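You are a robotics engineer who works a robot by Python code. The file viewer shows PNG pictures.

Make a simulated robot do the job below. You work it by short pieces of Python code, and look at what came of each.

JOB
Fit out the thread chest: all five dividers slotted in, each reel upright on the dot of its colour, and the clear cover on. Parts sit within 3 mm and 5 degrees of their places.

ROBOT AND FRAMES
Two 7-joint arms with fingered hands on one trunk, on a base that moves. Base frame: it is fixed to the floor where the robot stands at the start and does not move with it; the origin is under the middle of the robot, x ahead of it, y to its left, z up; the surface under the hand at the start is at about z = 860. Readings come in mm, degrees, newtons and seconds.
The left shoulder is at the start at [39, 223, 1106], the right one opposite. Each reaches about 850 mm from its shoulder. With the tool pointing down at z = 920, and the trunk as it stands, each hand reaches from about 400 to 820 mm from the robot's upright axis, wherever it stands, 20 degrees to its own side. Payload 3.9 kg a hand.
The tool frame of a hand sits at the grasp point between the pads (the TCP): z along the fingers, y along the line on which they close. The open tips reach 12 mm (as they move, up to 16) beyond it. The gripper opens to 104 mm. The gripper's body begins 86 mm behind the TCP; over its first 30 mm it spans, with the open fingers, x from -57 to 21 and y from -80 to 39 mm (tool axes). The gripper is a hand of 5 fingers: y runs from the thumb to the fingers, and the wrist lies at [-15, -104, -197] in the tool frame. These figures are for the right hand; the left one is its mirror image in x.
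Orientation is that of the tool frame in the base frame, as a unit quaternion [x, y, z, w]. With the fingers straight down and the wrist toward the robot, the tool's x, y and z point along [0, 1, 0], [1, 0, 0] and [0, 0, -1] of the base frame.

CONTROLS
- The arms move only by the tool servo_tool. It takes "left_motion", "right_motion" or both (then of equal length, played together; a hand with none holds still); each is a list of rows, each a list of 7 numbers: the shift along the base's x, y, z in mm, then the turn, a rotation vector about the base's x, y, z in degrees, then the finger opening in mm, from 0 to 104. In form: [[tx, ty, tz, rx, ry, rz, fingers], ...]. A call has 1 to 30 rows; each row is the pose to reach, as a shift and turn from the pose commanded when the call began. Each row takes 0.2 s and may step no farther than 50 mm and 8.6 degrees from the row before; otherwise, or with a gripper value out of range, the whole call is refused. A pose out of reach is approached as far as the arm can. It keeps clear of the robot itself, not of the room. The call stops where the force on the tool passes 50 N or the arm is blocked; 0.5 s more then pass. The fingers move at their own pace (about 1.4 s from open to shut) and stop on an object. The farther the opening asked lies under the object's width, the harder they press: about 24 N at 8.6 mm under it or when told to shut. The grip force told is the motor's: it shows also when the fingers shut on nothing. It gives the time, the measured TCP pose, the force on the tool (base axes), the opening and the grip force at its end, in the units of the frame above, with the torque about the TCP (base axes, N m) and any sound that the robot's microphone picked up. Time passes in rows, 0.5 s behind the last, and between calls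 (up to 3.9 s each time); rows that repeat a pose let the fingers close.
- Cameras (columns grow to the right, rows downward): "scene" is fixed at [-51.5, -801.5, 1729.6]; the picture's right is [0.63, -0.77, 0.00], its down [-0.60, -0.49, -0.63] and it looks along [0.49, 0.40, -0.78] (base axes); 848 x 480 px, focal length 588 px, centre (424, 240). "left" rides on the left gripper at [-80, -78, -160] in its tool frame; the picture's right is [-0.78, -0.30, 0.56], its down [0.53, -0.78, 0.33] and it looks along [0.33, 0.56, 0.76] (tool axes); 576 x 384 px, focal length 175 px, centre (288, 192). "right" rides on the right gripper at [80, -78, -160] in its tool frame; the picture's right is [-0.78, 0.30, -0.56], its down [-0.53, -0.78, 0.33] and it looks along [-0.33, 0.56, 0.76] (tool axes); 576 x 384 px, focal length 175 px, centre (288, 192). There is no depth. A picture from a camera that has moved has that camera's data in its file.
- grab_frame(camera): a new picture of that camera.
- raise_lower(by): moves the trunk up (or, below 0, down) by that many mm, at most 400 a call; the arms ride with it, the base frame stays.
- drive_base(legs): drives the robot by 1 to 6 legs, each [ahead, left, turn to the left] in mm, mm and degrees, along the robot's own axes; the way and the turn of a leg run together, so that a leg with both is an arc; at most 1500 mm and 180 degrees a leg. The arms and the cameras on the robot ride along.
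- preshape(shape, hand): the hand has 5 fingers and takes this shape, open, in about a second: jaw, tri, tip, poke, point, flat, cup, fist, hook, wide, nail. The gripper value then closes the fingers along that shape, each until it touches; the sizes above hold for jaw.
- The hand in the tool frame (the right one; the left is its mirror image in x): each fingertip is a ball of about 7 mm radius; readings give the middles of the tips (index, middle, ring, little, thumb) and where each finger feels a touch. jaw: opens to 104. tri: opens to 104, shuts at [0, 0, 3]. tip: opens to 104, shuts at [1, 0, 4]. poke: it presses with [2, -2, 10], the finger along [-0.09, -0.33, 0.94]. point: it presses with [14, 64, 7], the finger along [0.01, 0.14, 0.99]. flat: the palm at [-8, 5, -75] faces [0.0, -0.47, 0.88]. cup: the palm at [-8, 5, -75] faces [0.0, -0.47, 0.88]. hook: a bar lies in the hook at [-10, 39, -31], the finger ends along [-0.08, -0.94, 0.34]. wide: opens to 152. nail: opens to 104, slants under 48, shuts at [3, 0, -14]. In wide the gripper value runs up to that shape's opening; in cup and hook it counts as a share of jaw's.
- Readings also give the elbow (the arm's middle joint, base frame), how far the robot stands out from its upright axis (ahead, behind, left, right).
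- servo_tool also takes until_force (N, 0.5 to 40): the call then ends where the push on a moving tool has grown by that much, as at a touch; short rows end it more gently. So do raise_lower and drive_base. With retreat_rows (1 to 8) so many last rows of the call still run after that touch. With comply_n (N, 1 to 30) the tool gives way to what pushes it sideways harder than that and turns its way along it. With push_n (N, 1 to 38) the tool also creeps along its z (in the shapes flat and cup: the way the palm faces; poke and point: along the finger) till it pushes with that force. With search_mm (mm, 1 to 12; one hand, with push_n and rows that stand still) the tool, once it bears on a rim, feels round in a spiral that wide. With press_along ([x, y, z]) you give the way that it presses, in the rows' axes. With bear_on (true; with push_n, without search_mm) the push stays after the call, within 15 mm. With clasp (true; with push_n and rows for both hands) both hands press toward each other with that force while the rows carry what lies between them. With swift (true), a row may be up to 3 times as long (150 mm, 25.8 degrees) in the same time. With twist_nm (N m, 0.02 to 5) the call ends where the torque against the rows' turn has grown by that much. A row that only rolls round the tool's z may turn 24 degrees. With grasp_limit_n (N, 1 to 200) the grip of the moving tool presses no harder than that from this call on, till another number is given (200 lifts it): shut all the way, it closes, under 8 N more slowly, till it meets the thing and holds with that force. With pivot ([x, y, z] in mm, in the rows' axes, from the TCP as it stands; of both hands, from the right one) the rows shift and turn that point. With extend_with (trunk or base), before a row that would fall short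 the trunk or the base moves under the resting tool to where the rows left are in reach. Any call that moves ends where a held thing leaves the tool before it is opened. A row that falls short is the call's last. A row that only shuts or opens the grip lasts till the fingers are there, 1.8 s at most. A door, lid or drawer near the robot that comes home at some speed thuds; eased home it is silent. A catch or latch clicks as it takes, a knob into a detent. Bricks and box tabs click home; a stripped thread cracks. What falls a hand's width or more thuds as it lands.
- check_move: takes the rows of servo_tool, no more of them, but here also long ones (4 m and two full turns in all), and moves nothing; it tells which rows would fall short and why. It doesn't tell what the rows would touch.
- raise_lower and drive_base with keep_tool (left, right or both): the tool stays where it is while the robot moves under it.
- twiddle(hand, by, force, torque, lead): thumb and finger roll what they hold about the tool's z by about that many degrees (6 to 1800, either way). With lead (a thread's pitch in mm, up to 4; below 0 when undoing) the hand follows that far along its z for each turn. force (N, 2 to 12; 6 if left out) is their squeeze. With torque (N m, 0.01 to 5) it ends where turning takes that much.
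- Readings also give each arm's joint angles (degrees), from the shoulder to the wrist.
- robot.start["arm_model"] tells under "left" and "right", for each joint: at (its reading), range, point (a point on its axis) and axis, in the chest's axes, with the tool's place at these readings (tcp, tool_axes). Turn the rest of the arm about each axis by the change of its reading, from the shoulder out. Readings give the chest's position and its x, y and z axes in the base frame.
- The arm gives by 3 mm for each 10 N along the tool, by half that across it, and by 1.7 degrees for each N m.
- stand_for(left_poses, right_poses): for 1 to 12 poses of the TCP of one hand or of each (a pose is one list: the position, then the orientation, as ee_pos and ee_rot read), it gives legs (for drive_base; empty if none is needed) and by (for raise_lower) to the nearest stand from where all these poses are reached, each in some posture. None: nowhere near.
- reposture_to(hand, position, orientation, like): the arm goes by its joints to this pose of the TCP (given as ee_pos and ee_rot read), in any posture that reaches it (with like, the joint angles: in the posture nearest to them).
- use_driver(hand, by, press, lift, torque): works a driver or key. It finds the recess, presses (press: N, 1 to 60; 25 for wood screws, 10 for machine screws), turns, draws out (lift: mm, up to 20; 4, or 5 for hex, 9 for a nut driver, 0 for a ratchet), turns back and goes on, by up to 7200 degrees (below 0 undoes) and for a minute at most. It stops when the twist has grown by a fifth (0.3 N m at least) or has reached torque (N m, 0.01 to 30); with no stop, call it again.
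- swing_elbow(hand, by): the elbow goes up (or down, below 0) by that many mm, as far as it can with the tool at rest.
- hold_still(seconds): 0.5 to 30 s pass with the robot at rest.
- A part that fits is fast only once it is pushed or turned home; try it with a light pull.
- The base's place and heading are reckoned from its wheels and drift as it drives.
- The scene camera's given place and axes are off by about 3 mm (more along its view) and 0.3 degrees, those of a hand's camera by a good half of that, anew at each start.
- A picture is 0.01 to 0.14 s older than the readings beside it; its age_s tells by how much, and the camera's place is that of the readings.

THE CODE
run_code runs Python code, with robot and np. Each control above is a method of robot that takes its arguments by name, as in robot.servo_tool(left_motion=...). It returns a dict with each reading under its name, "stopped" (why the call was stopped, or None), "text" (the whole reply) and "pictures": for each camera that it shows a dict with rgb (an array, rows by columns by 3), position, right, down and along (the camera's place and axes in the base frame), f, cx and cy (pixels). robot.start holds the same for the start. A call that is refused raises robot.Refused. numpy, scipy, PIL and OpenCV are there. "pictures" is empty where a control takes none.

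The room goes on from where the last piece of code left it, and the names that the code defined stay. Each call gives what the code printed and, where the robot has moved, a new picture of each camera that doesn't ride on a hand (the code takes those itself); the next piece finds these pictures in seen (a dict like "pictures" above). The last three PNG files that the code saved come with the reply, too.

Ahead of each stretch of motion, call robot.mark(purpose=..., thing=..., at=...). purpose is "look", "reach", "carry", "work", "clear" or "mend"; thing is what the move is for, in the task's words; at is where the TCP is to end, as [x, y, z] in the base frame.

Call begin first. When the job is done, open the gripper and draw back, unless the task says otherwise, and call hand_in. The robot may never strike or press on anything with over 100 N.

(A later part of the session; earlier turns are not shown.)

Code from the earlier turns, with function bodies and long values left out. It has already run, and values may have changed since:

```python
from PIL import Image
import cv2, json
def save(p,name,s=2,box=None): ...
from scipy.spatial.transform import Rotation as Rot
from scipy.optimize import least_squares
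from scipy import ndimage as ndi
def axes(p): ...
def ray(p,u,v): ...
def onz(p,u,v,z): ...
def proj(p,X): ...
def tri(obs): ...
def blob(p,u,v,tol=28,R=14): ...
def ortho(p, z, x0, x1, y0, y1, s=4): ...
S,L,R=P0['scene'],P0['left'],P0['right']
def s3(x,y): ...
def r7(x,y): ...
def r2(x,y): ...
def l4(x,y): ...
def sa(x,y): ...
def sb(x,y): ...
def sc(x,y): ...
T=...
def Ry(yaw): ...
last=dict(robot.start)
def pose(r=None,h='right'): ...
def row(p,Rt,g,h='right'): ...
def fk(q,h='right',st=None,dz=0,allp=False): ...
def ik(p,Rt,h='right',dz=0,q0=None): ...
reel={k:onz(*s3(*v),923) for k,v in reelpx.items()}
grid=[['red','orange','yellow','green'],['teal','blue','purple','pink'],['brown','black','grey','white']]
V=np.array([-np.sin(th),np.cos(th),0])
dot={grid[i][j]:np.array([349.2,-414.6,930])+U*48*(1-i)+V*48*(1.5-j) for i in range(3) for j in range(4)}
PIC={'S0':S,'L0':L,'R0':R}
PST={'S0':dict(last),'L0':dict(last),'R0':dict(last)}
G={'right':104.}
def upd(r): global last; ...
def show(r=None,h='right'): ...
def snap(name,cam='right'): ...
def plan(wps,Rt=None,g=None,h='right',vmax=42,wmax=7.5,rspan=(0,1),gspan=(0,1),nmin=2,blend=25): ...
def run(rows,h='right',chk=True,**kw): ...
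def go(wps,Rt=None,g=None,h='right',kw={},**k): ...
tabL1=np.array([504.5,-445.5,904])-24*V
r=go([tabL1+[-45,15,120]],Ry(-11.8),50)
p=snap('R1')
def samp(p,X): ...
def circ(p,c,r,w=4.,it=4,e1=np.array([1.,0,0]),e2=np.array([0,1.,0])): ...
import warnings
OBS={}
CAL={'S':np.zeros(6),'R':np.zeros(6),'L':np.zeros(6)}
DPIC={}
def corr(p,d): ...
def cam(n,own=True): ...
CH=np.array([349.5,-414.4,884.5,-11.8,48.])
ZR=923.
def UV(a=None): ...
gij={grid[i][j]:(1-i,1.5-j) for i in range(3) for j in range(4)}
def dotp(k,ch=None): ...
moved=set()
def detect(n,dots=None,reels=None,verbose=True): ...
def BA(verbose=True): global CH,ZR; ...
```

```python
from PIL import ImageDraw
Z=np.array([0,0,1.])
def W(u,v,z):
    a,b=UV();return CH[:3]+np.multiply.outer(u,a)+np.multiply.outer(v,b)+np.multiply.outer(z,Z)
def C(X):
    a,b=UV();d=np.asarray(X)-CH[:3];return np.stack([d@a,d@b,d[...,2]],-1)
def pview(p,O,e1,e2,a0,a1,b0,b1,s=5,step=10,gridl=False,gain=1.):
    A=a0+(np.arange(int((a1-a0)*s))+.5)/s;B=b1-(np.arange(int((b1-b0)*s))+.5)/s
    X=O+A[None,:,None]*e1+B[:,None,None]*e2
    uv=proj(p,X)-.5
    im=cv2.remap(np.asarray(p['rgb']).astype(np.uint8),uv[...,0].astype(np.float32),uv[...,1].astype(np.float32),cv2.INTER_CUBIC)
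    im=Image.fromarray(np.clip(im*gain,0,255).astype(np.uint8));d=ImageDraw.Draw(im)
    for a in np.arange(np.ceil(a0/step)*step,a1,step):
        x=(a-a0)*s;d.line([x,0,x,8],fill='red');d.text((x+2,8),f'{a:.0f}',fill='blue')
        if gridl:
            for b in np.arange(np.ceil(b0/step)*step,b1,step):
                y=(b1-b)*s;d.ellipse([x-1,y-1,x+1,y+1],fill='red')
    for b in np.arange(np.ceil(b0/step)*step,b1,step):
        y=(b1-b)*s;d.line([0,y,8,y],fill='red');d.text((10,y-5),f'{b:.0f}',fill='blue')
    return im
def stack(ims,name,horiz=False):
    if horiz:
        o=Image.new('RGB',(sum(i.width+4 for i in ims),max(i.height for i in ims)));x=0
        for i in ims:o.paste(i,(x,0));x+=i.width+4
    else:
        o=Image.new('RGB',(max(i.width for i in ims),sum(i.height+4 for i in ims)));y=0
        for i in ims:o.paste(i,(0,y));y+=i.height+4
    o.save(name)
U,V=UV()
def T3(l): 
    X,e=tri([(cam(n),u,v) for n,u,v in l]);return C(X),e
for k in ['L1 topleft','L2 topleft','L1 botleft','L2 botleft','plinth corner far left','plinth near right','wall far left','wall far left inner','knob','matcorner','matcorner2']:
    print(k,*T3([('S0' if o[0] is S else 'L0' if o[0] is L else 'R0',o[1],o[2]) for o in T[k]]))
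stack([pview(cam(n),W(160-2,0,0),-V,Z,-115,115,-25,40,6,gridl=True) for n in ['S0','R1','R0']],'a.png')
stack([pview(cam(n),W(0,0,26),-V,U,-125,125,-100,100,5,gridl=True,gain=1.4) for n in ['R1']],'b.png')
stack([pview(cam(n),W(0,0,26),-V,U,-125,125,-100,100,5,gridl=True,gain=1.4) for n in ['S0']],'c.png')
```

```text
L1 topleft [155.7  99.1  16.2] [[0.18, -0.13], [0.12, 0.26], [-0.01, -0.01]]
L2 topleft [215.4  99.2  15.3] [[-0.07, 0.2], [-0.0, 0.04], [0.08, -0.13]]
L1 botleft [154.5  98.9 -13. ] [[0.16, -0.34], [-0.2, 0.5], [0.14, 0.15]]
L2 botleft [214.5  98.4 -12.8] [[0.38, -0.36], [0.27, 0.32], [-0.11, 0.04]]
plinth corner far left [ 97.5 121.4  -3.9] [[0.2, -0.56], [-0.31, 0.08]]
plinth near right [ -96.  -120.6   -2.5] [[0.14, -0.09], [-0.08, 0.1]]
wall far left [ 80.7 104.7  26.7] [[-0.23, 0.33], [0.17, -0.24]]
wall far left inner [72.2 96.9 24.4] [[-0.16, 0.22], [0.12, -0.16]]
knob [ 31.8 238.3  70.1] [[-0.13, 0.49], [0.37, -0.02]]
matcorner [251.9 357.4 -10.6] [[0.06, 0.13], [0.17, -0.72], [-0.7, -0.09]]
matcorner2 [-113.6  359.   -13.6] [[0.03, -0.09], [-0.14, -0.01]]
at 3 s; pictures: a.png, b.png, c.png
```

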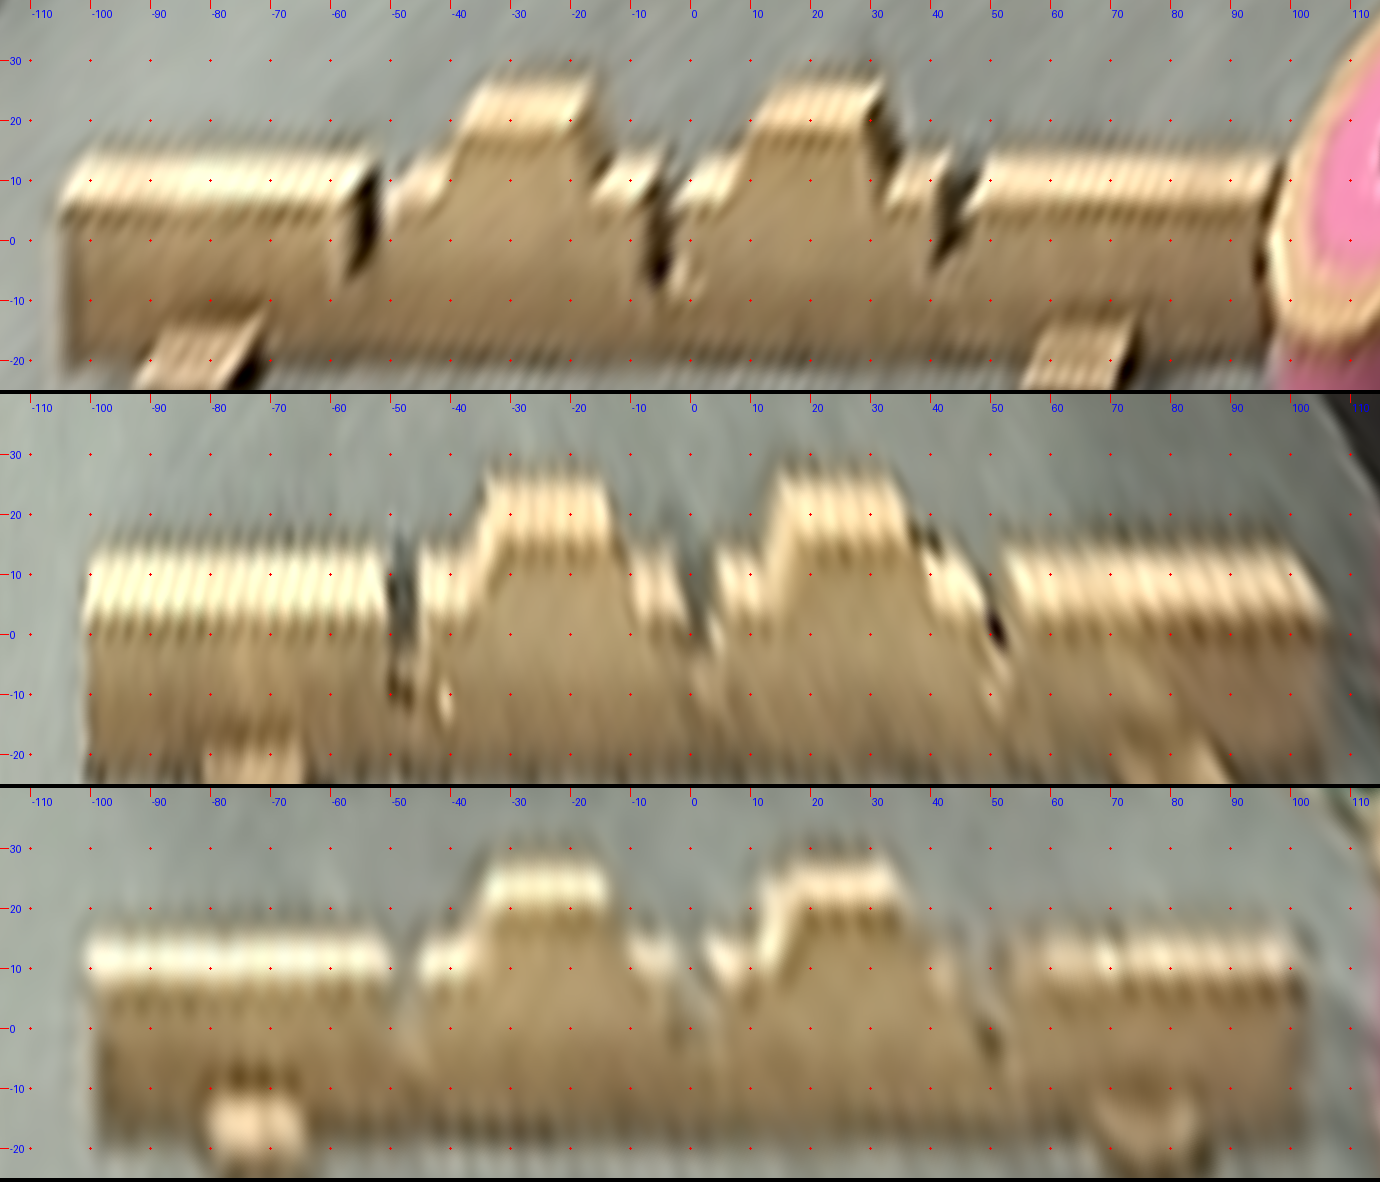

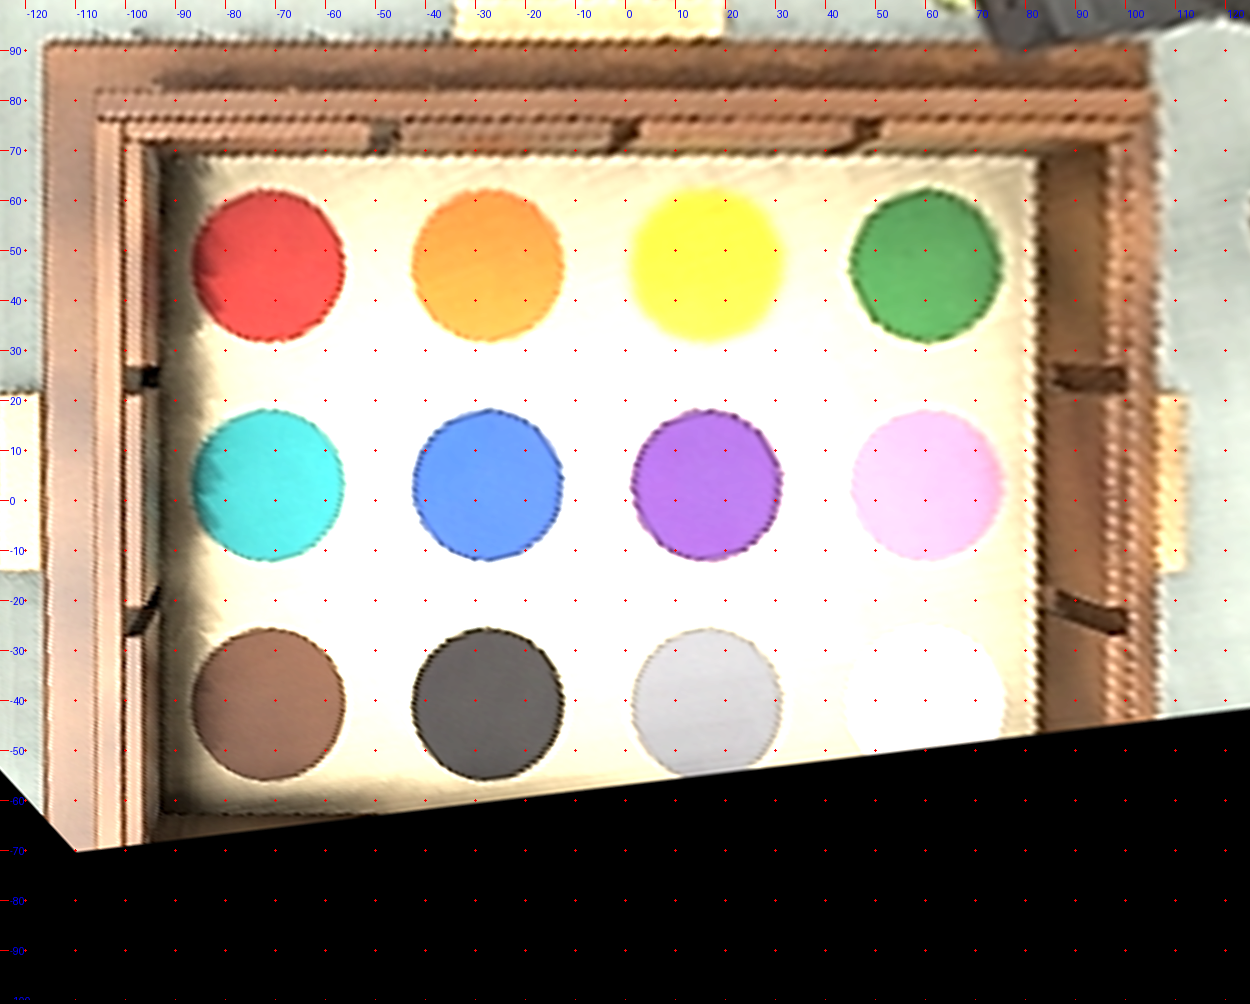

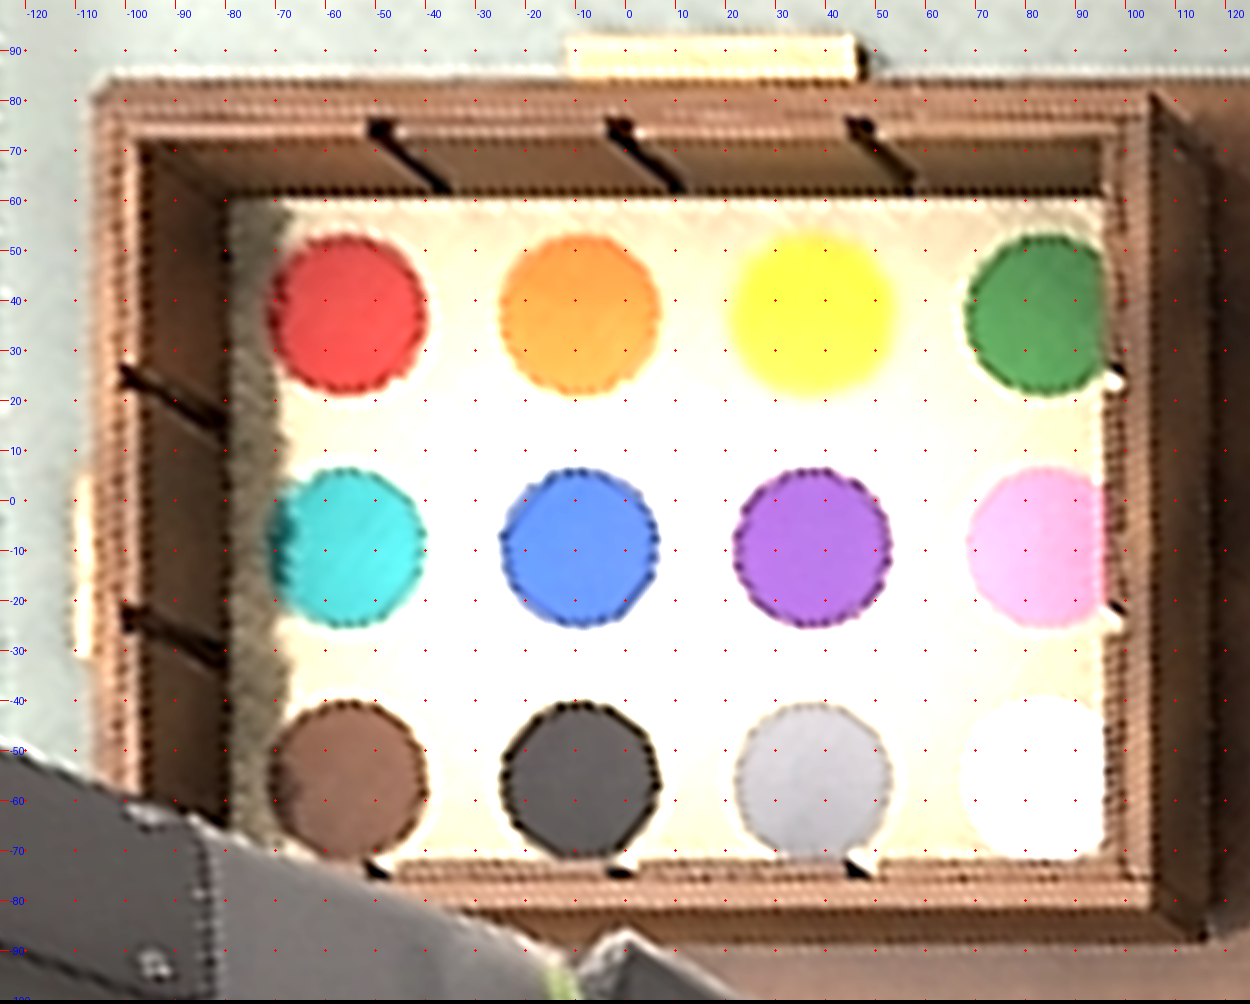

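```python
DM=dict(HL=99.5,HS=75.5,H=26.,TH=4.,TAB=12.,tw=10.)
def dedges(kind,side,dm=None):
    # object frame: x along length, y thickness, z up from the bottom; side=+-1: face that the camera sees
    dm=dm or DM;h=dm['H'];t=dm['TH']/2*side;T=h+dm['TAB'];w=dm['tw'];E=[]
    if kind=='L':
        HL=dm['HL'];tops=[(-HL+2,-54),(54,HL-2)];tabs=[-24,24];bots=[(-HL+3,HL-3)]
    else:
        HL=dm['HS'];tops=[(-HL+2,-18),(18,HL-2)];tabs=[0];bots=[(-HL+3,-30),(-18,18),(30,HL-3)]
    for a,b in tops:E+=[([a,t,h],[b,t,h],'tf',1),([a,-t,h],[b,-t,h],'tb',1)]
    for c in tabs:E+=[([c-w+2,t,T],[c+w-2,t,T],'tf',1),([c-w+2,-t,T],[c+w-2,-t,T],'tb',1)]
    for a,b in bots:E+=[([a,t,0],[b,t,0],'bot',.5)]
    for s in(-1,1):
        E+=[([s*HL,t,3],[s*HL,t,h-3],'end%d'%s,1),([s*HL,t*.3,h],[s*HL,-t*.3,h],'tend%d'%s,1)]
        for c in tabs:E+=[([c+s*w,t*.3,T],[c+s*w,-t*.3,T],'tabend',.5)]
    return E
def epts(E,ns):
    return np.concatenate([np.array(a)+(np.array(b,float)-a)*((np.arange(n)+.5)/n)[:,None] for (a,b,_,_),n in zip(E,ns)])
def esearch(p,X,D,rng=2.,sig=1.5,thr=6):
    q=proj(p,X);tn=proj(p,X+D*.5)-q;tn/=np.linalg.norm(tn,axis=1)[:,None];nn=np.c_[-tn[:,1],tn[:,0]]
    ss=np.arange(-rng-1,rng+1.01,.1);im=np.asarray(p['rgb']).astype(np.float32)
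    I=0
    for o in(-.7,0,.7):
        uv=q[:,None,:]+nn[:,None,:]*ss[None,:,None]+tn[:,None,:]*o-.5
        I=I+cv2.remap(im,uv[...,0].astype(np.float32),uv[...,1].astype(np.float32),cv2.INTER_CUBIC)/3
    g=np.linalg.norm(ndi.gaussian_filter1d(I,4,axis=1,order=1,mode='nearest'),axis=2)*10
    pk=np.zeros_like(g,bool);pk[:,1:-1]=(g[:,1:-1]>g[:,:-2])&(g[:,1:-1]>=g[:,2:]);pk[:,np.abs(ss)>rng]=False
    sc_=np.where(pk,g*np.exp(-ss**2/2/sig**2),0);j=sc_.argmax(1);i=np.arange(len(j))
    H_,W_=im.shape[:2]
    ok=(sc_[i,j]>0)&(g[i,j]>thr)&(q[:,0]>3)&(q[:,0]<W_-3)&(q[:,1]>3)&(q[:,1]<H_-3)
    return q+nn*ss[j][:,None],nn,ok
def efit(model,x0,prior,views,its=(2.5,1.8,1.2,1.,1.),verbose=True):
    # model(x,p)-> list of world edges ; views: list of (cam, maskfn or None)
    x=np.array(x0,float);xp=x.copy();prior=np.array(prior,float)
    for rg in its:
        dat=[]
        for p,mk in views:
            E=model(x,p,x);ns=[max(1,int(np.linalg.norm(proj(p,a)-proj(p,b))/1.5)) for a,b,_,_ in E];ns=[min(n,60) for n in ns]
            X=epts(E,ns);D=np.concatenate([np.tile((np.array(b)-a)/np.linalg.norm(np.array(b)-a),(n,1)) for (a,b,_,_),n in zip(E,ns)])
            w=np.concatenate([np.full(n,e[3]) for e,n in zip(E,ns)]);lab=np.concatenate([[e[2]]*n for e,n in zip(E,ns)])
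            q,nn,ok=esearch(p,X,D,rg,rg*.7)
            if mk is not None: ok&=mk(X,proj(p,X),lab)
            dat.append((p,ns,q,nn,ok,w,lab))
        xr=x.copy()
        def f(x,sp=False):
            rs=[(((proj(p,epts(model(x,p,xr),ns))-q)*nn).sum(1)*w/.3)[ok] for p,ns,q,nn,ok,w,lab in dat]
            return rs if sp else np.concatenate(rs+[(x-xp)/prior])
        s=least_squares(f,x,loss='cauchy',f_scale=1.2,x_scale=np.minimum(prior,1));x=s.x
    sd_=np.sqrt(np.diag(np.linalg.inv(s.jac.T@s.jac)))
    if verbose:print('n',[len(r) for r in f(x,True)],'medres px',[round(float(np.median(np.abs(r))*.3),2) if len(r) else None for r in f(x,True)])
    return x,sd_,dat
def overlay(p,E,s=8,pad=14,dat=None,box=None,gain=1):
    Q=np.array([proj(p,np.array(e[i],float)) for e in E for i in(0,1)])
    if box is None: box=(int(Q[:,0].min()-pad),int(Q[:,1].min()-pad),int(Q[:,0].max()+pad),int(Q[:,1].max()+pad))
    im=Image.fromarray(np.clip(np.asarray(p['rgb'])*float(gain),0,255).astype(np.uint8)).crop(box);im=im.resize((im.width*s,im.height*s),Image.BICUBIC);d=ImageDraw.Draw(im)
    Q=(Q-box[:2])*s
    for i in range(0,len(Q),2):d.line([*Q[i],*Q[i+1]],fill=(255,0,0))
    if dat is not None:
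        for x,y in (dat[2][dat[4]]-box[:2])*s:d.ellipse([x-1,y-1,x+1,y+1],fill=(0,0,255))
    return im
def dworld(kind,o,Rm,p,dm=None,ref=None):
    o2,R2=(o,Rm) if ref is None else ref
    side=1 if (np.array(p['position'])-o2)@R2[:,1]>0 else -1
    return [(o+Rm@np.array(a,float),o+Rm@np.array(b,float),l,w) for a,b,l,w in dedges(kind,side,dm)]
def Rdiv(yaw): # x along V (left), y = -U, z up for yaw=0
    return Rot.from_euler('z',CH[3]+90+yaw,degrees=True).as_matrix()
# initial places of the short ones
for nm,a,b in [('S1',(97,386),(735,992)),('S2',(292,241),(925,818)),('S3',(479,98),(1113,650))]:
    print(nm,C(onz(cam('S0'),510+a[0]/9,280+a[1]/9,CH[2]+14)),C(onz(cam('S0'),510+b[0]/9,280+b[1]/9,CH[2]+14)))
def mL(x,p,xr):
    dm=dict(DM,HL=x[7],H=x[8],TH=x[9],TAB=x[10],tw=x[11]);E=[]
    for i in(0,3):E+=dworld('L',W(x[i],x[i+1],x[6]),Rdiv(x[i+2]),p,dm)
    return E
def nocleat(X,lab,vc,pos=74): return ~((lab=='bot')&(np.abs(np.abs(C(X)[:,1]-vc)-pos)<16))
views=[(cam('S0'),lambda X,q,l:nocleat(X,l,0)&(q[:,0]<502)|(nocleat(X,l,0)&(C(X)[:,0]>190))),
       (cam('R1'),lambda X,q,l:nocleat(X,l,0)&((q[:,0]<276)|(C(X)[:,0]<190))),
       (cam('R0'),lambda X,q,l:nocleat(X,l,0)&((q[:,0]<286)|(C(X)[:,0]<190))),
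       (cam('L0'),lambda X,q,l:nocleat(X,l,0))]
x,sd_,dat=efit(mL,[155.3,0,0,215,0,0,-12,99.5,26,4,12,10],[3,3,1,3,3,1,3,2,2,1,2,2],views)
with np.printoptions(precision=2):print(x,sd_,sep='\n')
xL=x
overlay(views[0][0],mL(x,views[0][0],x),9,dat=dat[0]).save('a.png');overlay(views[1][0],mL(x,views[1][0],x),9,dat=dat[1]).save('b.png')
```

```text
S1 [ 121.1 -174.2   14. ] [ 121.1 -324.8   14. ]
S2 [ 171.1 -174.8   14. ] [ 170.7 -324.1   14. ]
S3 [ 221.7 -174.8   14. ] [ 221.5 -324.    14. ]
n [254, 238, 126, 143] medres px [0.05, 0.05, 0.1, 0.05]
[154.86   0.19   0.03 214.86   0.07   0.05 -12.52  98.87  28.2    4.    11.92   9.55]
[0.11 0.17 0.03 0.14 0.17 0.04 0.28 0.14 0.19 0.06 0.14 0.34]
at 3 s; pictures: a.png, b.png
```

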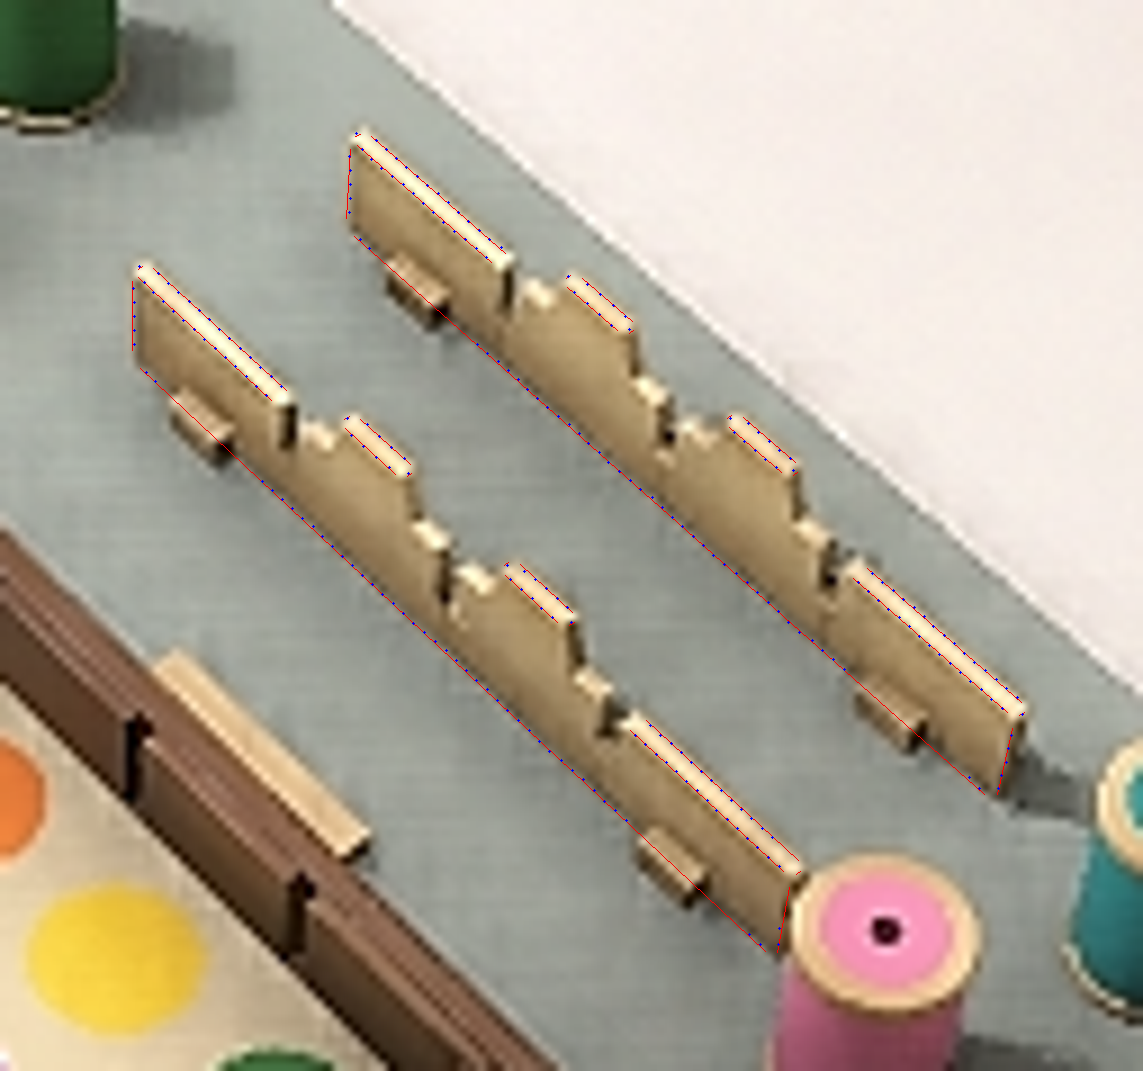

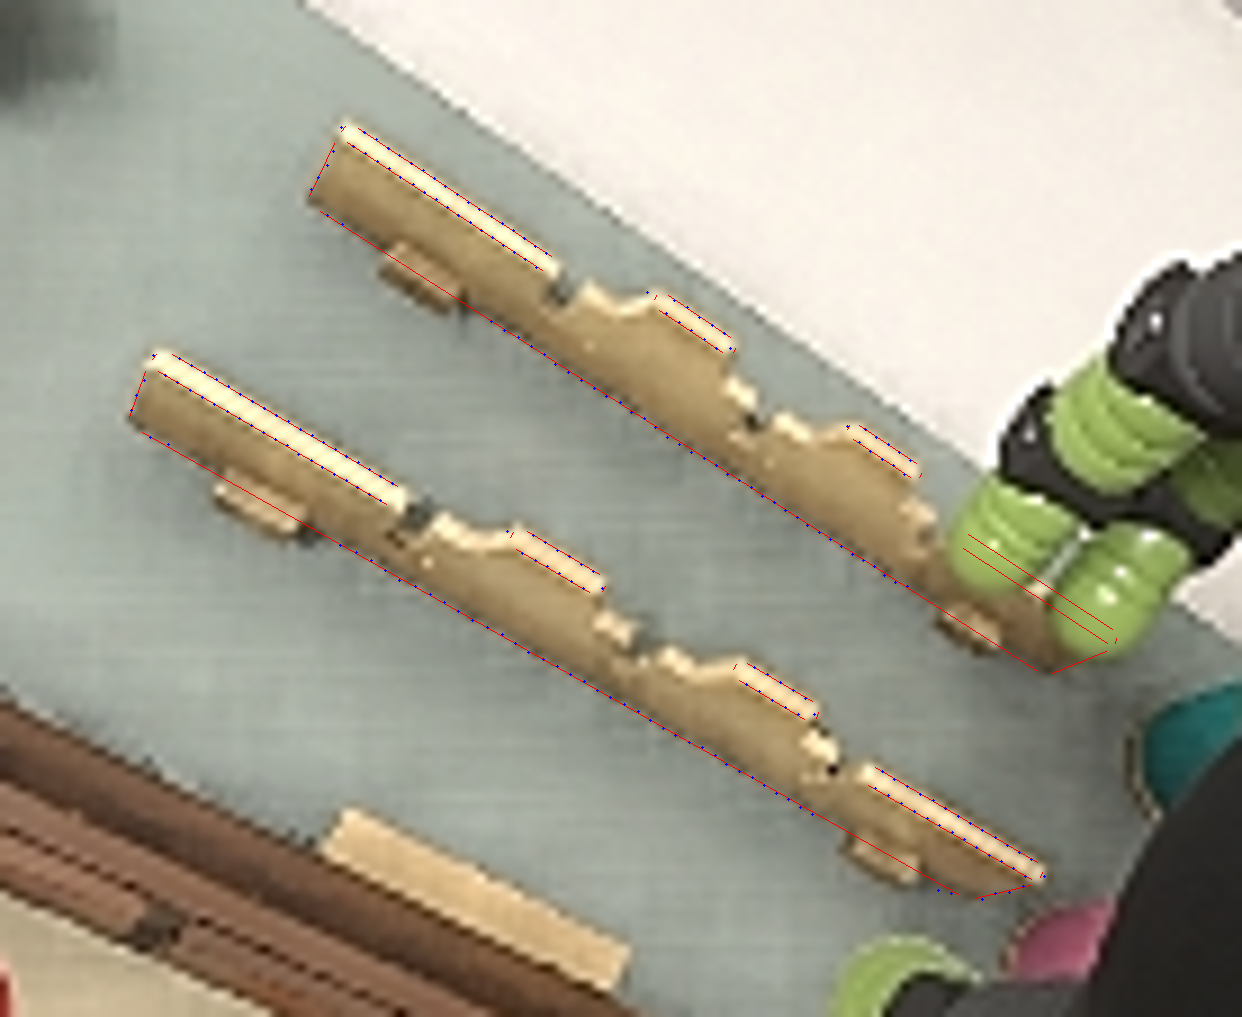

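```python
DM.update(HL=99.,HS=75.,H=28.,TH=4.,TAB=12.,tw=9.8)
def tipsw(st,h='right'):
    p,Rt=pose(st,h);return p+Rt.apply(np.array(st[h+'_fingertips']))
def ball_edges(p,c,r,n=24):
    d=c-np.array(p['position']);d/=np.linalg.norm(d);a=np.cross(d,Z);a/=np.linalg.norm(a);b=np.cross(d,a)
    an=np.linspace(0,2*np.pi,n+1);Pn=c+r*(np.cos(an)[:,None]*a+np.sin(an)[:,None]*b)
    return [(Pn[i],Pn[i+1],'b',1) for i in range(n)]
ims=[]
for n in['R1','R0']:
    tw_=tipsw(PST[n]);p=cam(n)
    E=sum([ball_edges(p,tw_[i],7) for i in(0,1,4)],[])
    ims.append(overlay(p,E,10,8))
stack(ims,'a.png',True)
# short dividers
def mS(x,p,xr):
    dm=dict(DM,HS=x[9]);E=[]
    for i in(0,3,6):E+=dworld('S',W(x[i],x[i+1],xL[6]),Rdiv(x[i+2]),p,dm)
    return E
p=cam('S0')
x,sd_,dat=efit(mS,[120,-250,0,170,-250,0,220,-250,0,75],[3,3,1]*3+[2],[(p,lambda X,q,l:nocleat(X,l,-250,52)&(np.hypot(q[:,0]-529,q[:,1]-358)>14))])
with np.printoptions(precision=2):print(x,sd_,sep='\n')
xS=x
overlay(p,mS(x,p,x),9,dat=dat[0]).save('b.png')
stack([pview(cam(n),W(0,0,z),-V,U,a-12,a+12,b-12,b+12,14,step=4,gain=1.5) for n in['R1'] for z in [28] for a,b in[(-98,24),(-98,-24),(98,24),(98,-24)]],'c1.png',True)
stack([pview(cam(n),W(0,0,z),-V,U,a-12,a+12,b-12,b+12,14,step=4,gain=1.5) for n in['S0'] for z in [28] for a,b in[(-98,24),(-98,-24),(98,24),(98,-24)]],'c2.png',True)
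stack([pview(cam(n),W(0,0,z),-V,U,a-12,a+12,b-12,b+12,14,step=4,gain=1.5) for n in['R0'] for z in [28] for a,b in[(-98,24),(-98,-24),(98,24),(98,-24)]],'c3.png',True)
stack([Image.open(f'c{i}.png') for i in(1,2,3)],'c.png')
import os
for i in(1,2,3):os.remove(f'c{i}.png')
```

```text
n [417] medres px [0.01]
[ 120.09 -249.72    0.03  170.13 -251.14    0.03  220.17 -249.64    0.03   75.02]
[0.05 0.24 0.07 0.06 0.25 0.07 0.06 0.23 0.07 0.15]
at 3 s; pictures: a.png, b.png, c.png
```

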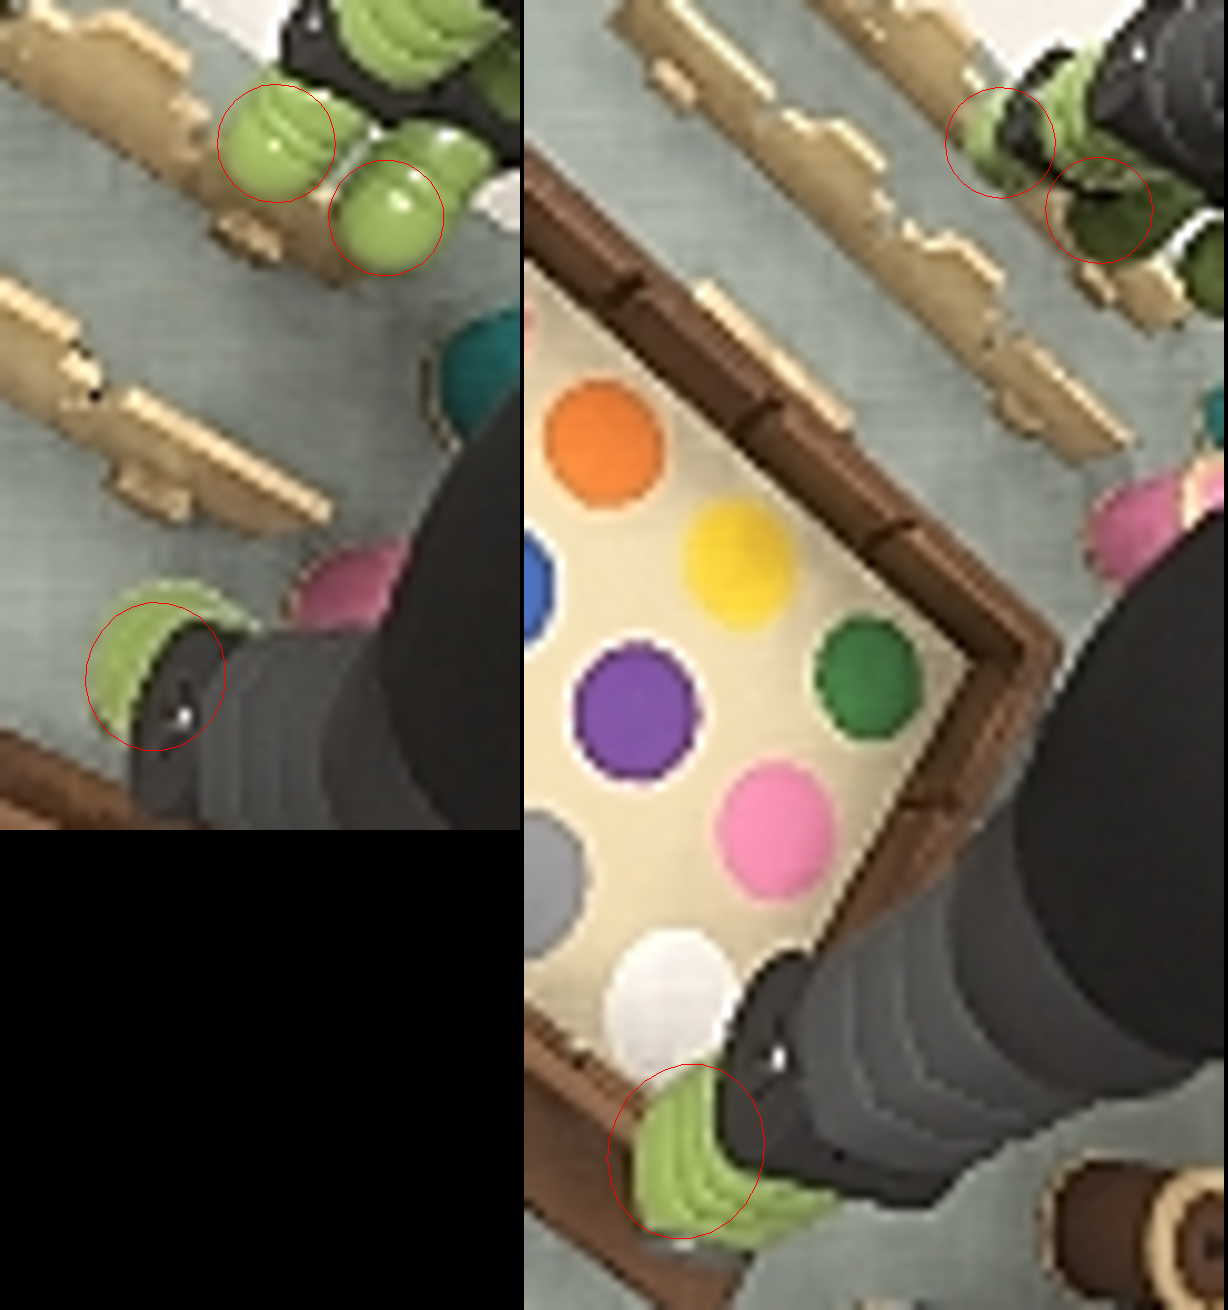

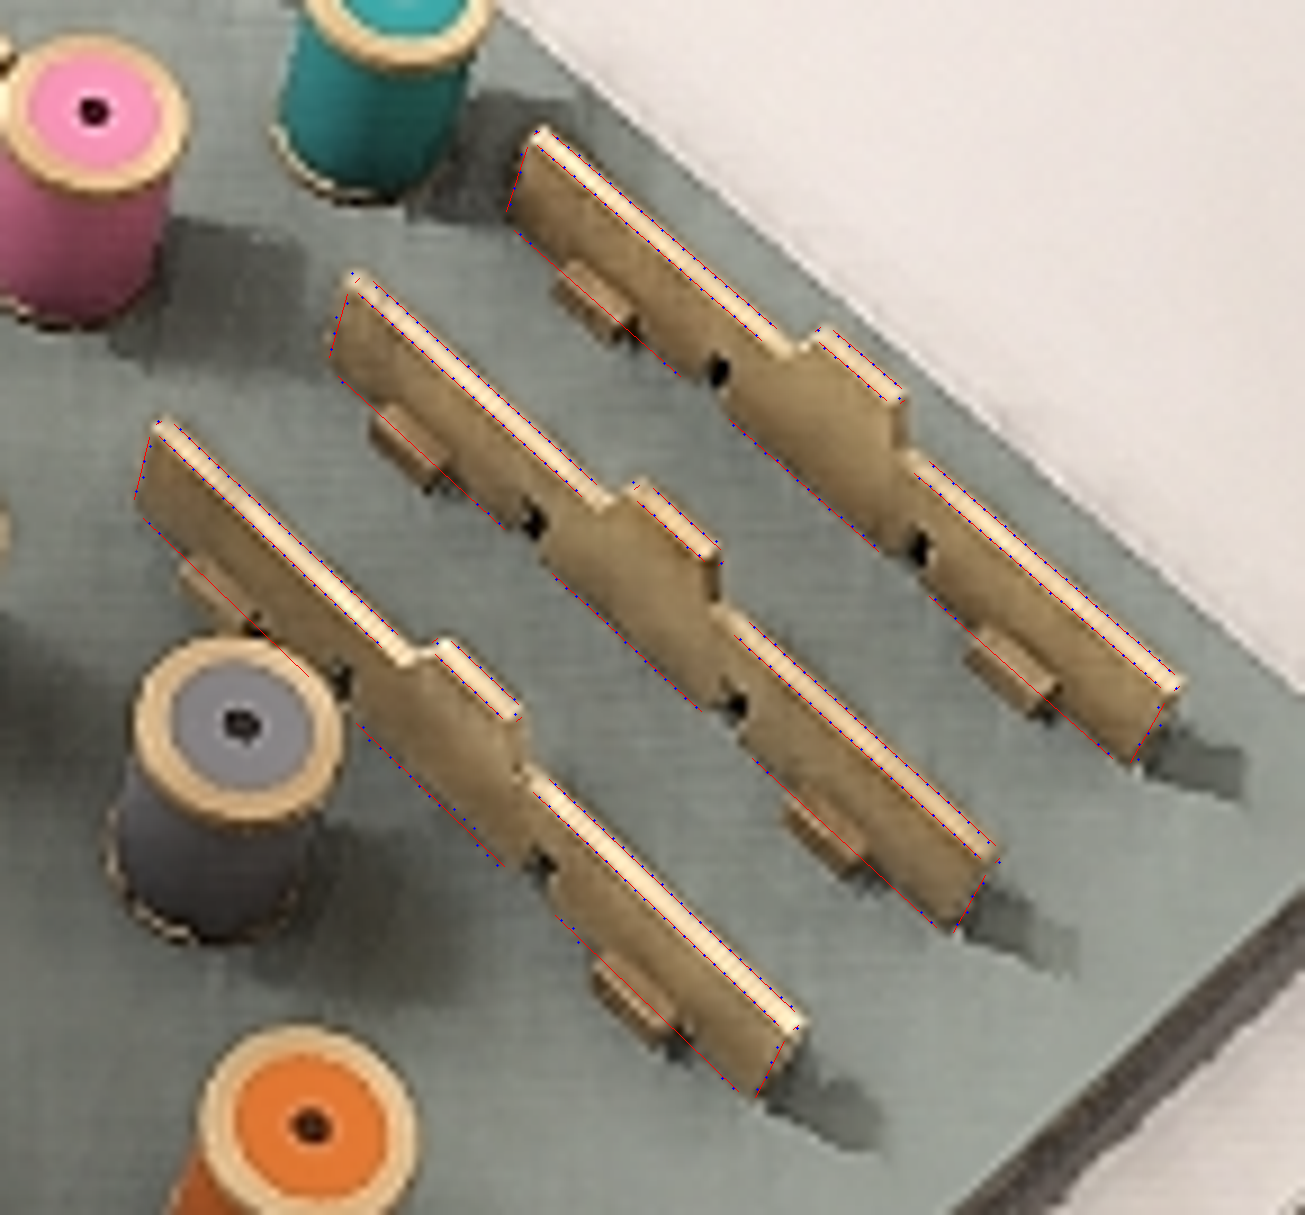

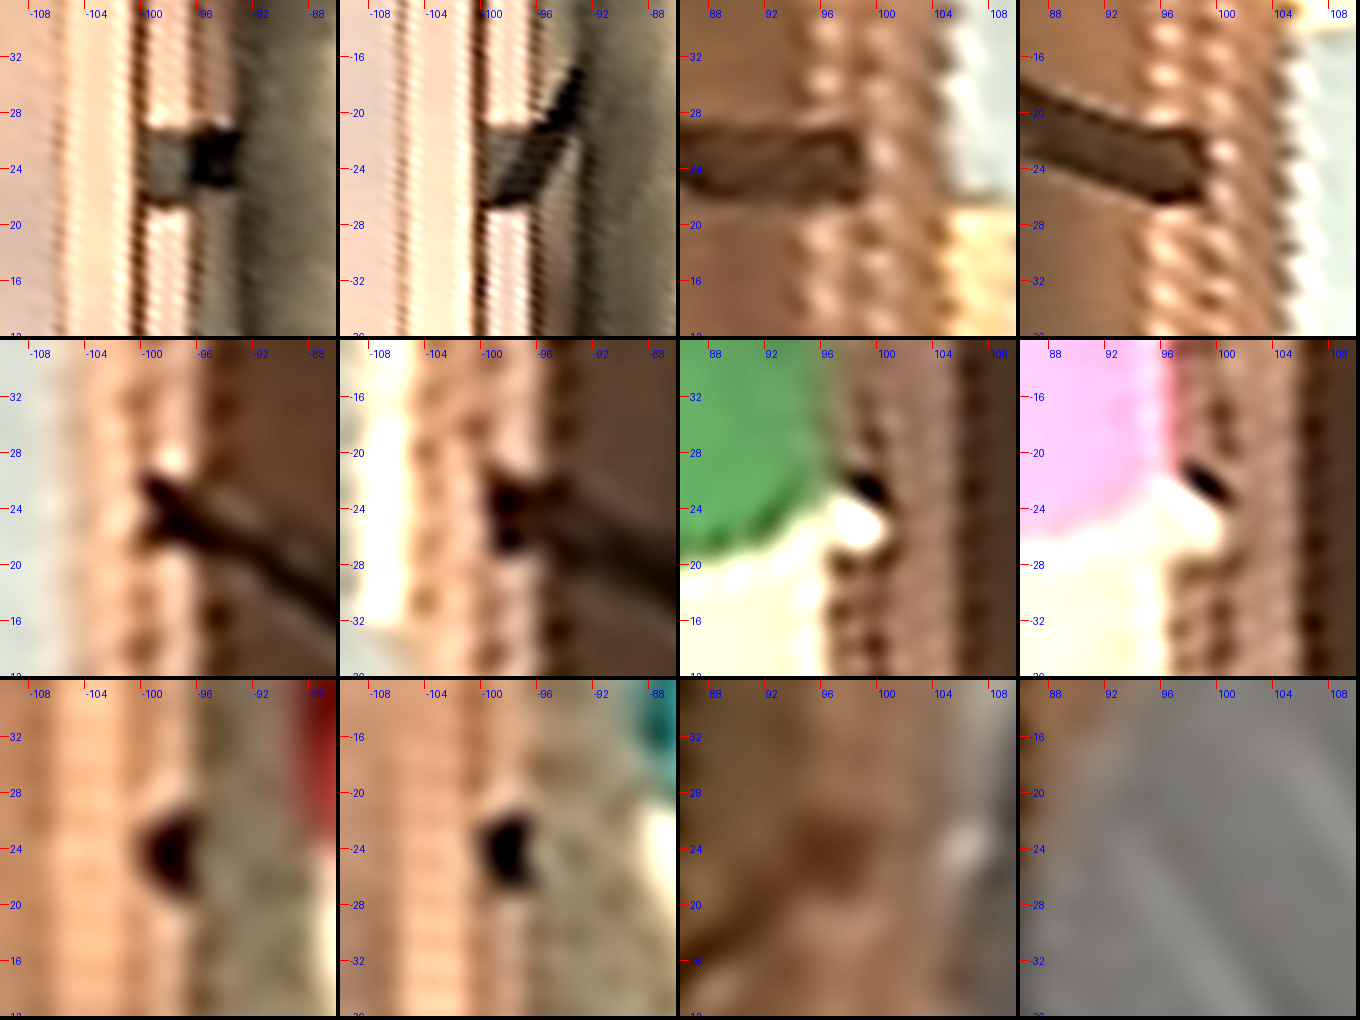

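```python
YAW=CH[3]
g1=W(154.9,-24,22)+0.3*V
robot.mark(purpose='reach',thing='first long divider',at=g1.round().tolist())
r=go([g1+[0,0,45],g1],Ry(YAW),24,vmax=32,gspan=(0,.7))
print(r['right_fingertips'],C(pose()[0]))
p=snap('R2');snap('S2','scene');snap('L2','left');save(p,'r.png',2.5)
detect('R2');detect('S2');BA();U,V=UV()
print(C(pose()[0]),C(tipsw(last)))
```

```text
t=5.4 stop=None p=[ 496.6 -468.4  908.8] yaw=-12.09 tilt=(0.00,0.00) F=[-0.2, -0.2, 0.6] T=[0.0, 0.0, 0.01] w=23.6 gf=0.0 q=[46.1, 77.7, -32.0, 102.9, 62.9, -69.2, 33.5]
   | right joints allow a turn about the tool's z of: [170.0, -120.0]
[[8.2, 19.4, 3.4], [-9.0, 19.0, 3.7], [-24.9, -7.4, -54.8], [-36.3, -7.9, -60.5], [0.5, -20.2, 3.1]] [152.4 -21.7  23.7]
R2 ['dred', 'dorange', 'dyellow', 'dgreen', 'rgreen', 'rred']
S2 ['dgreen', 'rpurple', 'rwhite', 'rgreen', 'rteal', 'rpink', 'rred', 'rgrey', 'ryellow', 'rbrown', 'rblue', 'rorange', 'rblack']
cal {'S': array([ 0.34, -0.44,  0.53,  0.07,  0.08,  0.19]), 'R': array([ 0.19, -1.39,  1.67, -0.1 ,  0.04, -0.04]), 'L': array([ 0.59,  1.29, -2.65, -0.08,  0.11,  0.01])} 
CH [ 350.89 -414.91  886.33  -11.91   47.89] +- [1.4  1.21 1.7  0.1  0.08] ZR 924.08 1.69
sd [1.88 1.64 1.86 0.07 0.1  0.1  1.33 1.29 1.61 0.08 0.07 0.09 1.41 1.46 1.86 0.17 0.17 0.13]
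{'S0': 0.03, 'R0': 0.06, 'R1': 0.04, 'L0': 0.01, 'R2': 0.02, 'S2': 0.03}
{'L0': array([ 0.02,  0.04, -0.03, -0.01,  0.01,  0.  ]), 'R0': array([-0.  , -0.02,  0.04,  0.04, -0.01, -0.09]), 'R1': array([-0.13,  0.53, -0.25, -0.15, -0.01, -0.01]), 'R2': array([ 0.14, -0.58,  0.22,  0.05,  0.03,  0.1 ])}
[153.6 -22.3  22.5] [[173.  -14.1  19.1]
 [172.6 -31.3  18.8]
 [146.1 -47.1  77.3]
 [145.6 -58.5  83. ]
 [133.4 -21.7  19.4]]
at 5 s; pictures: scene, r.png
```

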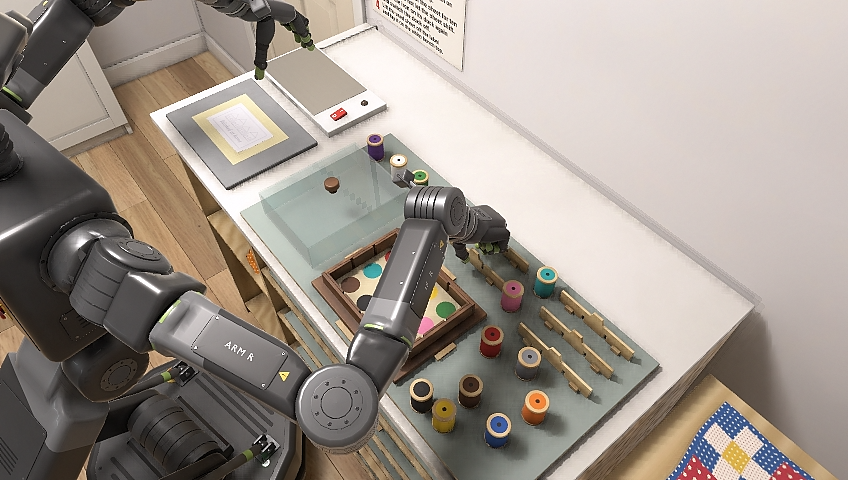

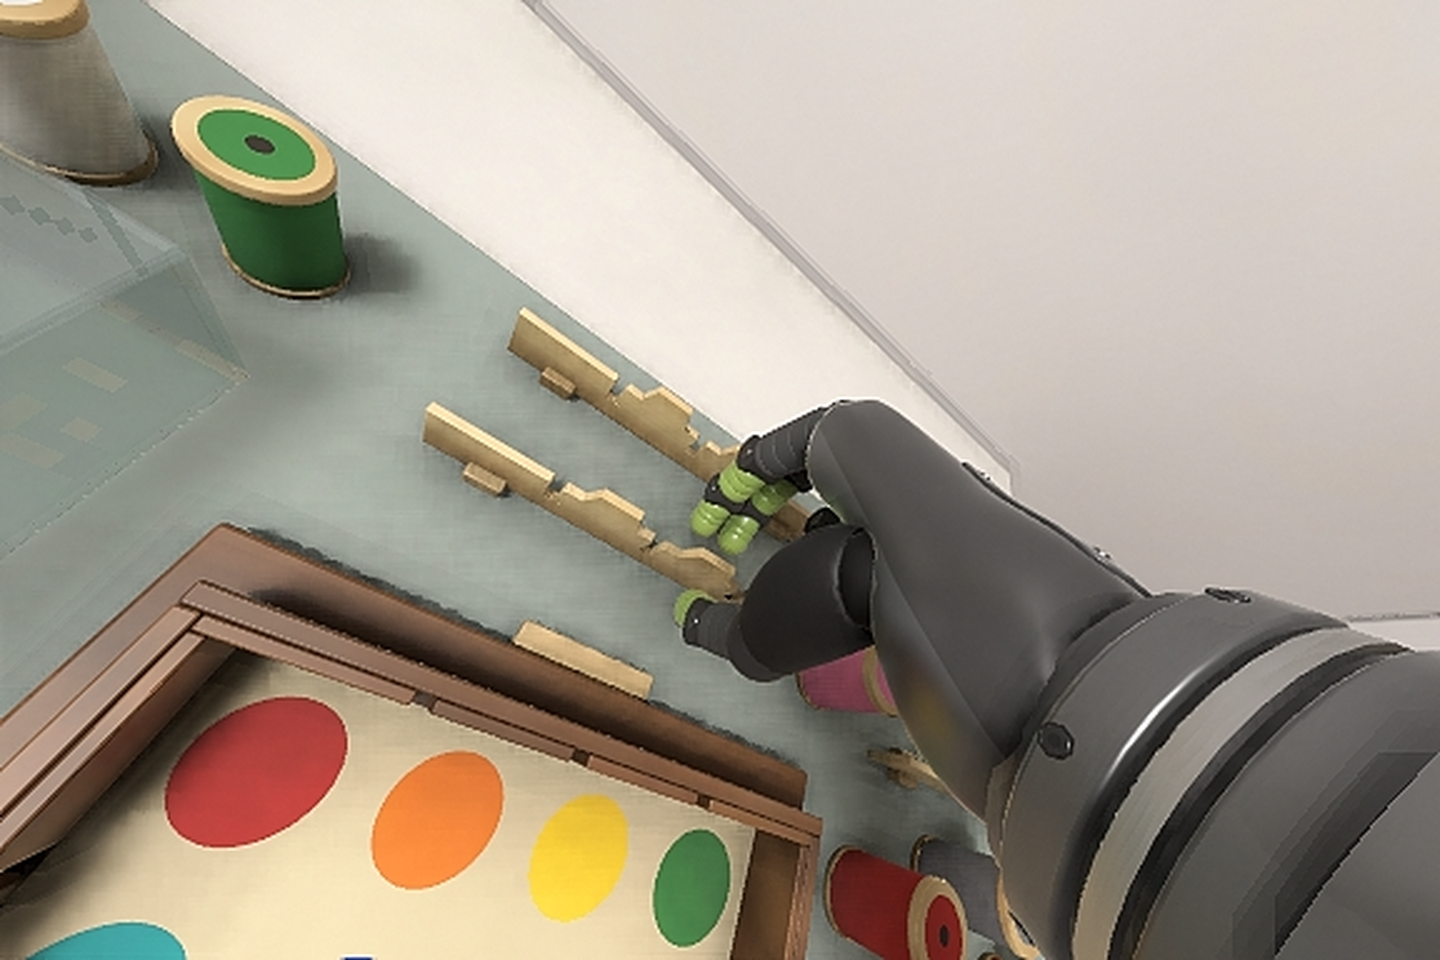

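```python
r=robot.grab_frame(camera='right');print(r['text']);print(r.keys())
# nominal mount from the start data
p0,Rt0=pose(PST['R0']);Mn=Rt0.inv().as_matrix()@axes(PIC['R0']).T;tn=Rt0.inv().apply(np.array(PIC['R0']['position'])-p0)
with np.printoptions(precision=3):
  for n in['R0','R1','R2']:
    p0,Rt0=pose(PST[n]);print(n,Rt0.inv().apply(np.array(PIC[n]['position'])-p0),(Rt0.inv().as_matrix()@axes(PIC[n]).T).T.ravel())
print(r['pictures']['right']['position'],PIC['R2']['position'])
```

```text
taken
dict_keys(['stopped', 'text', 'taken', 'pictures'])
R0 [  78.5  -77.4 -160.3] [-0.777  0.294 -0.556 -0.533 -0.778  0.333 -0.335  0.555  0.761]
R1 [  79.997  -76.678 -159.493] [-0.775  0.297 -0.557 -0.536 -0.776  0.333 -0.333  0.557  0.761]
R2 [  79.285  -77.219 -159.8  ] [-0.776  0.299 -0.556 -0.535 -0.778  0.329 -0.334  0.553  0.763]
[ 437.7 -374.7 1068.6] [ 437.7 -374.7 1068.6]
at 5 s; pictures: none, as the robot has not moved
```

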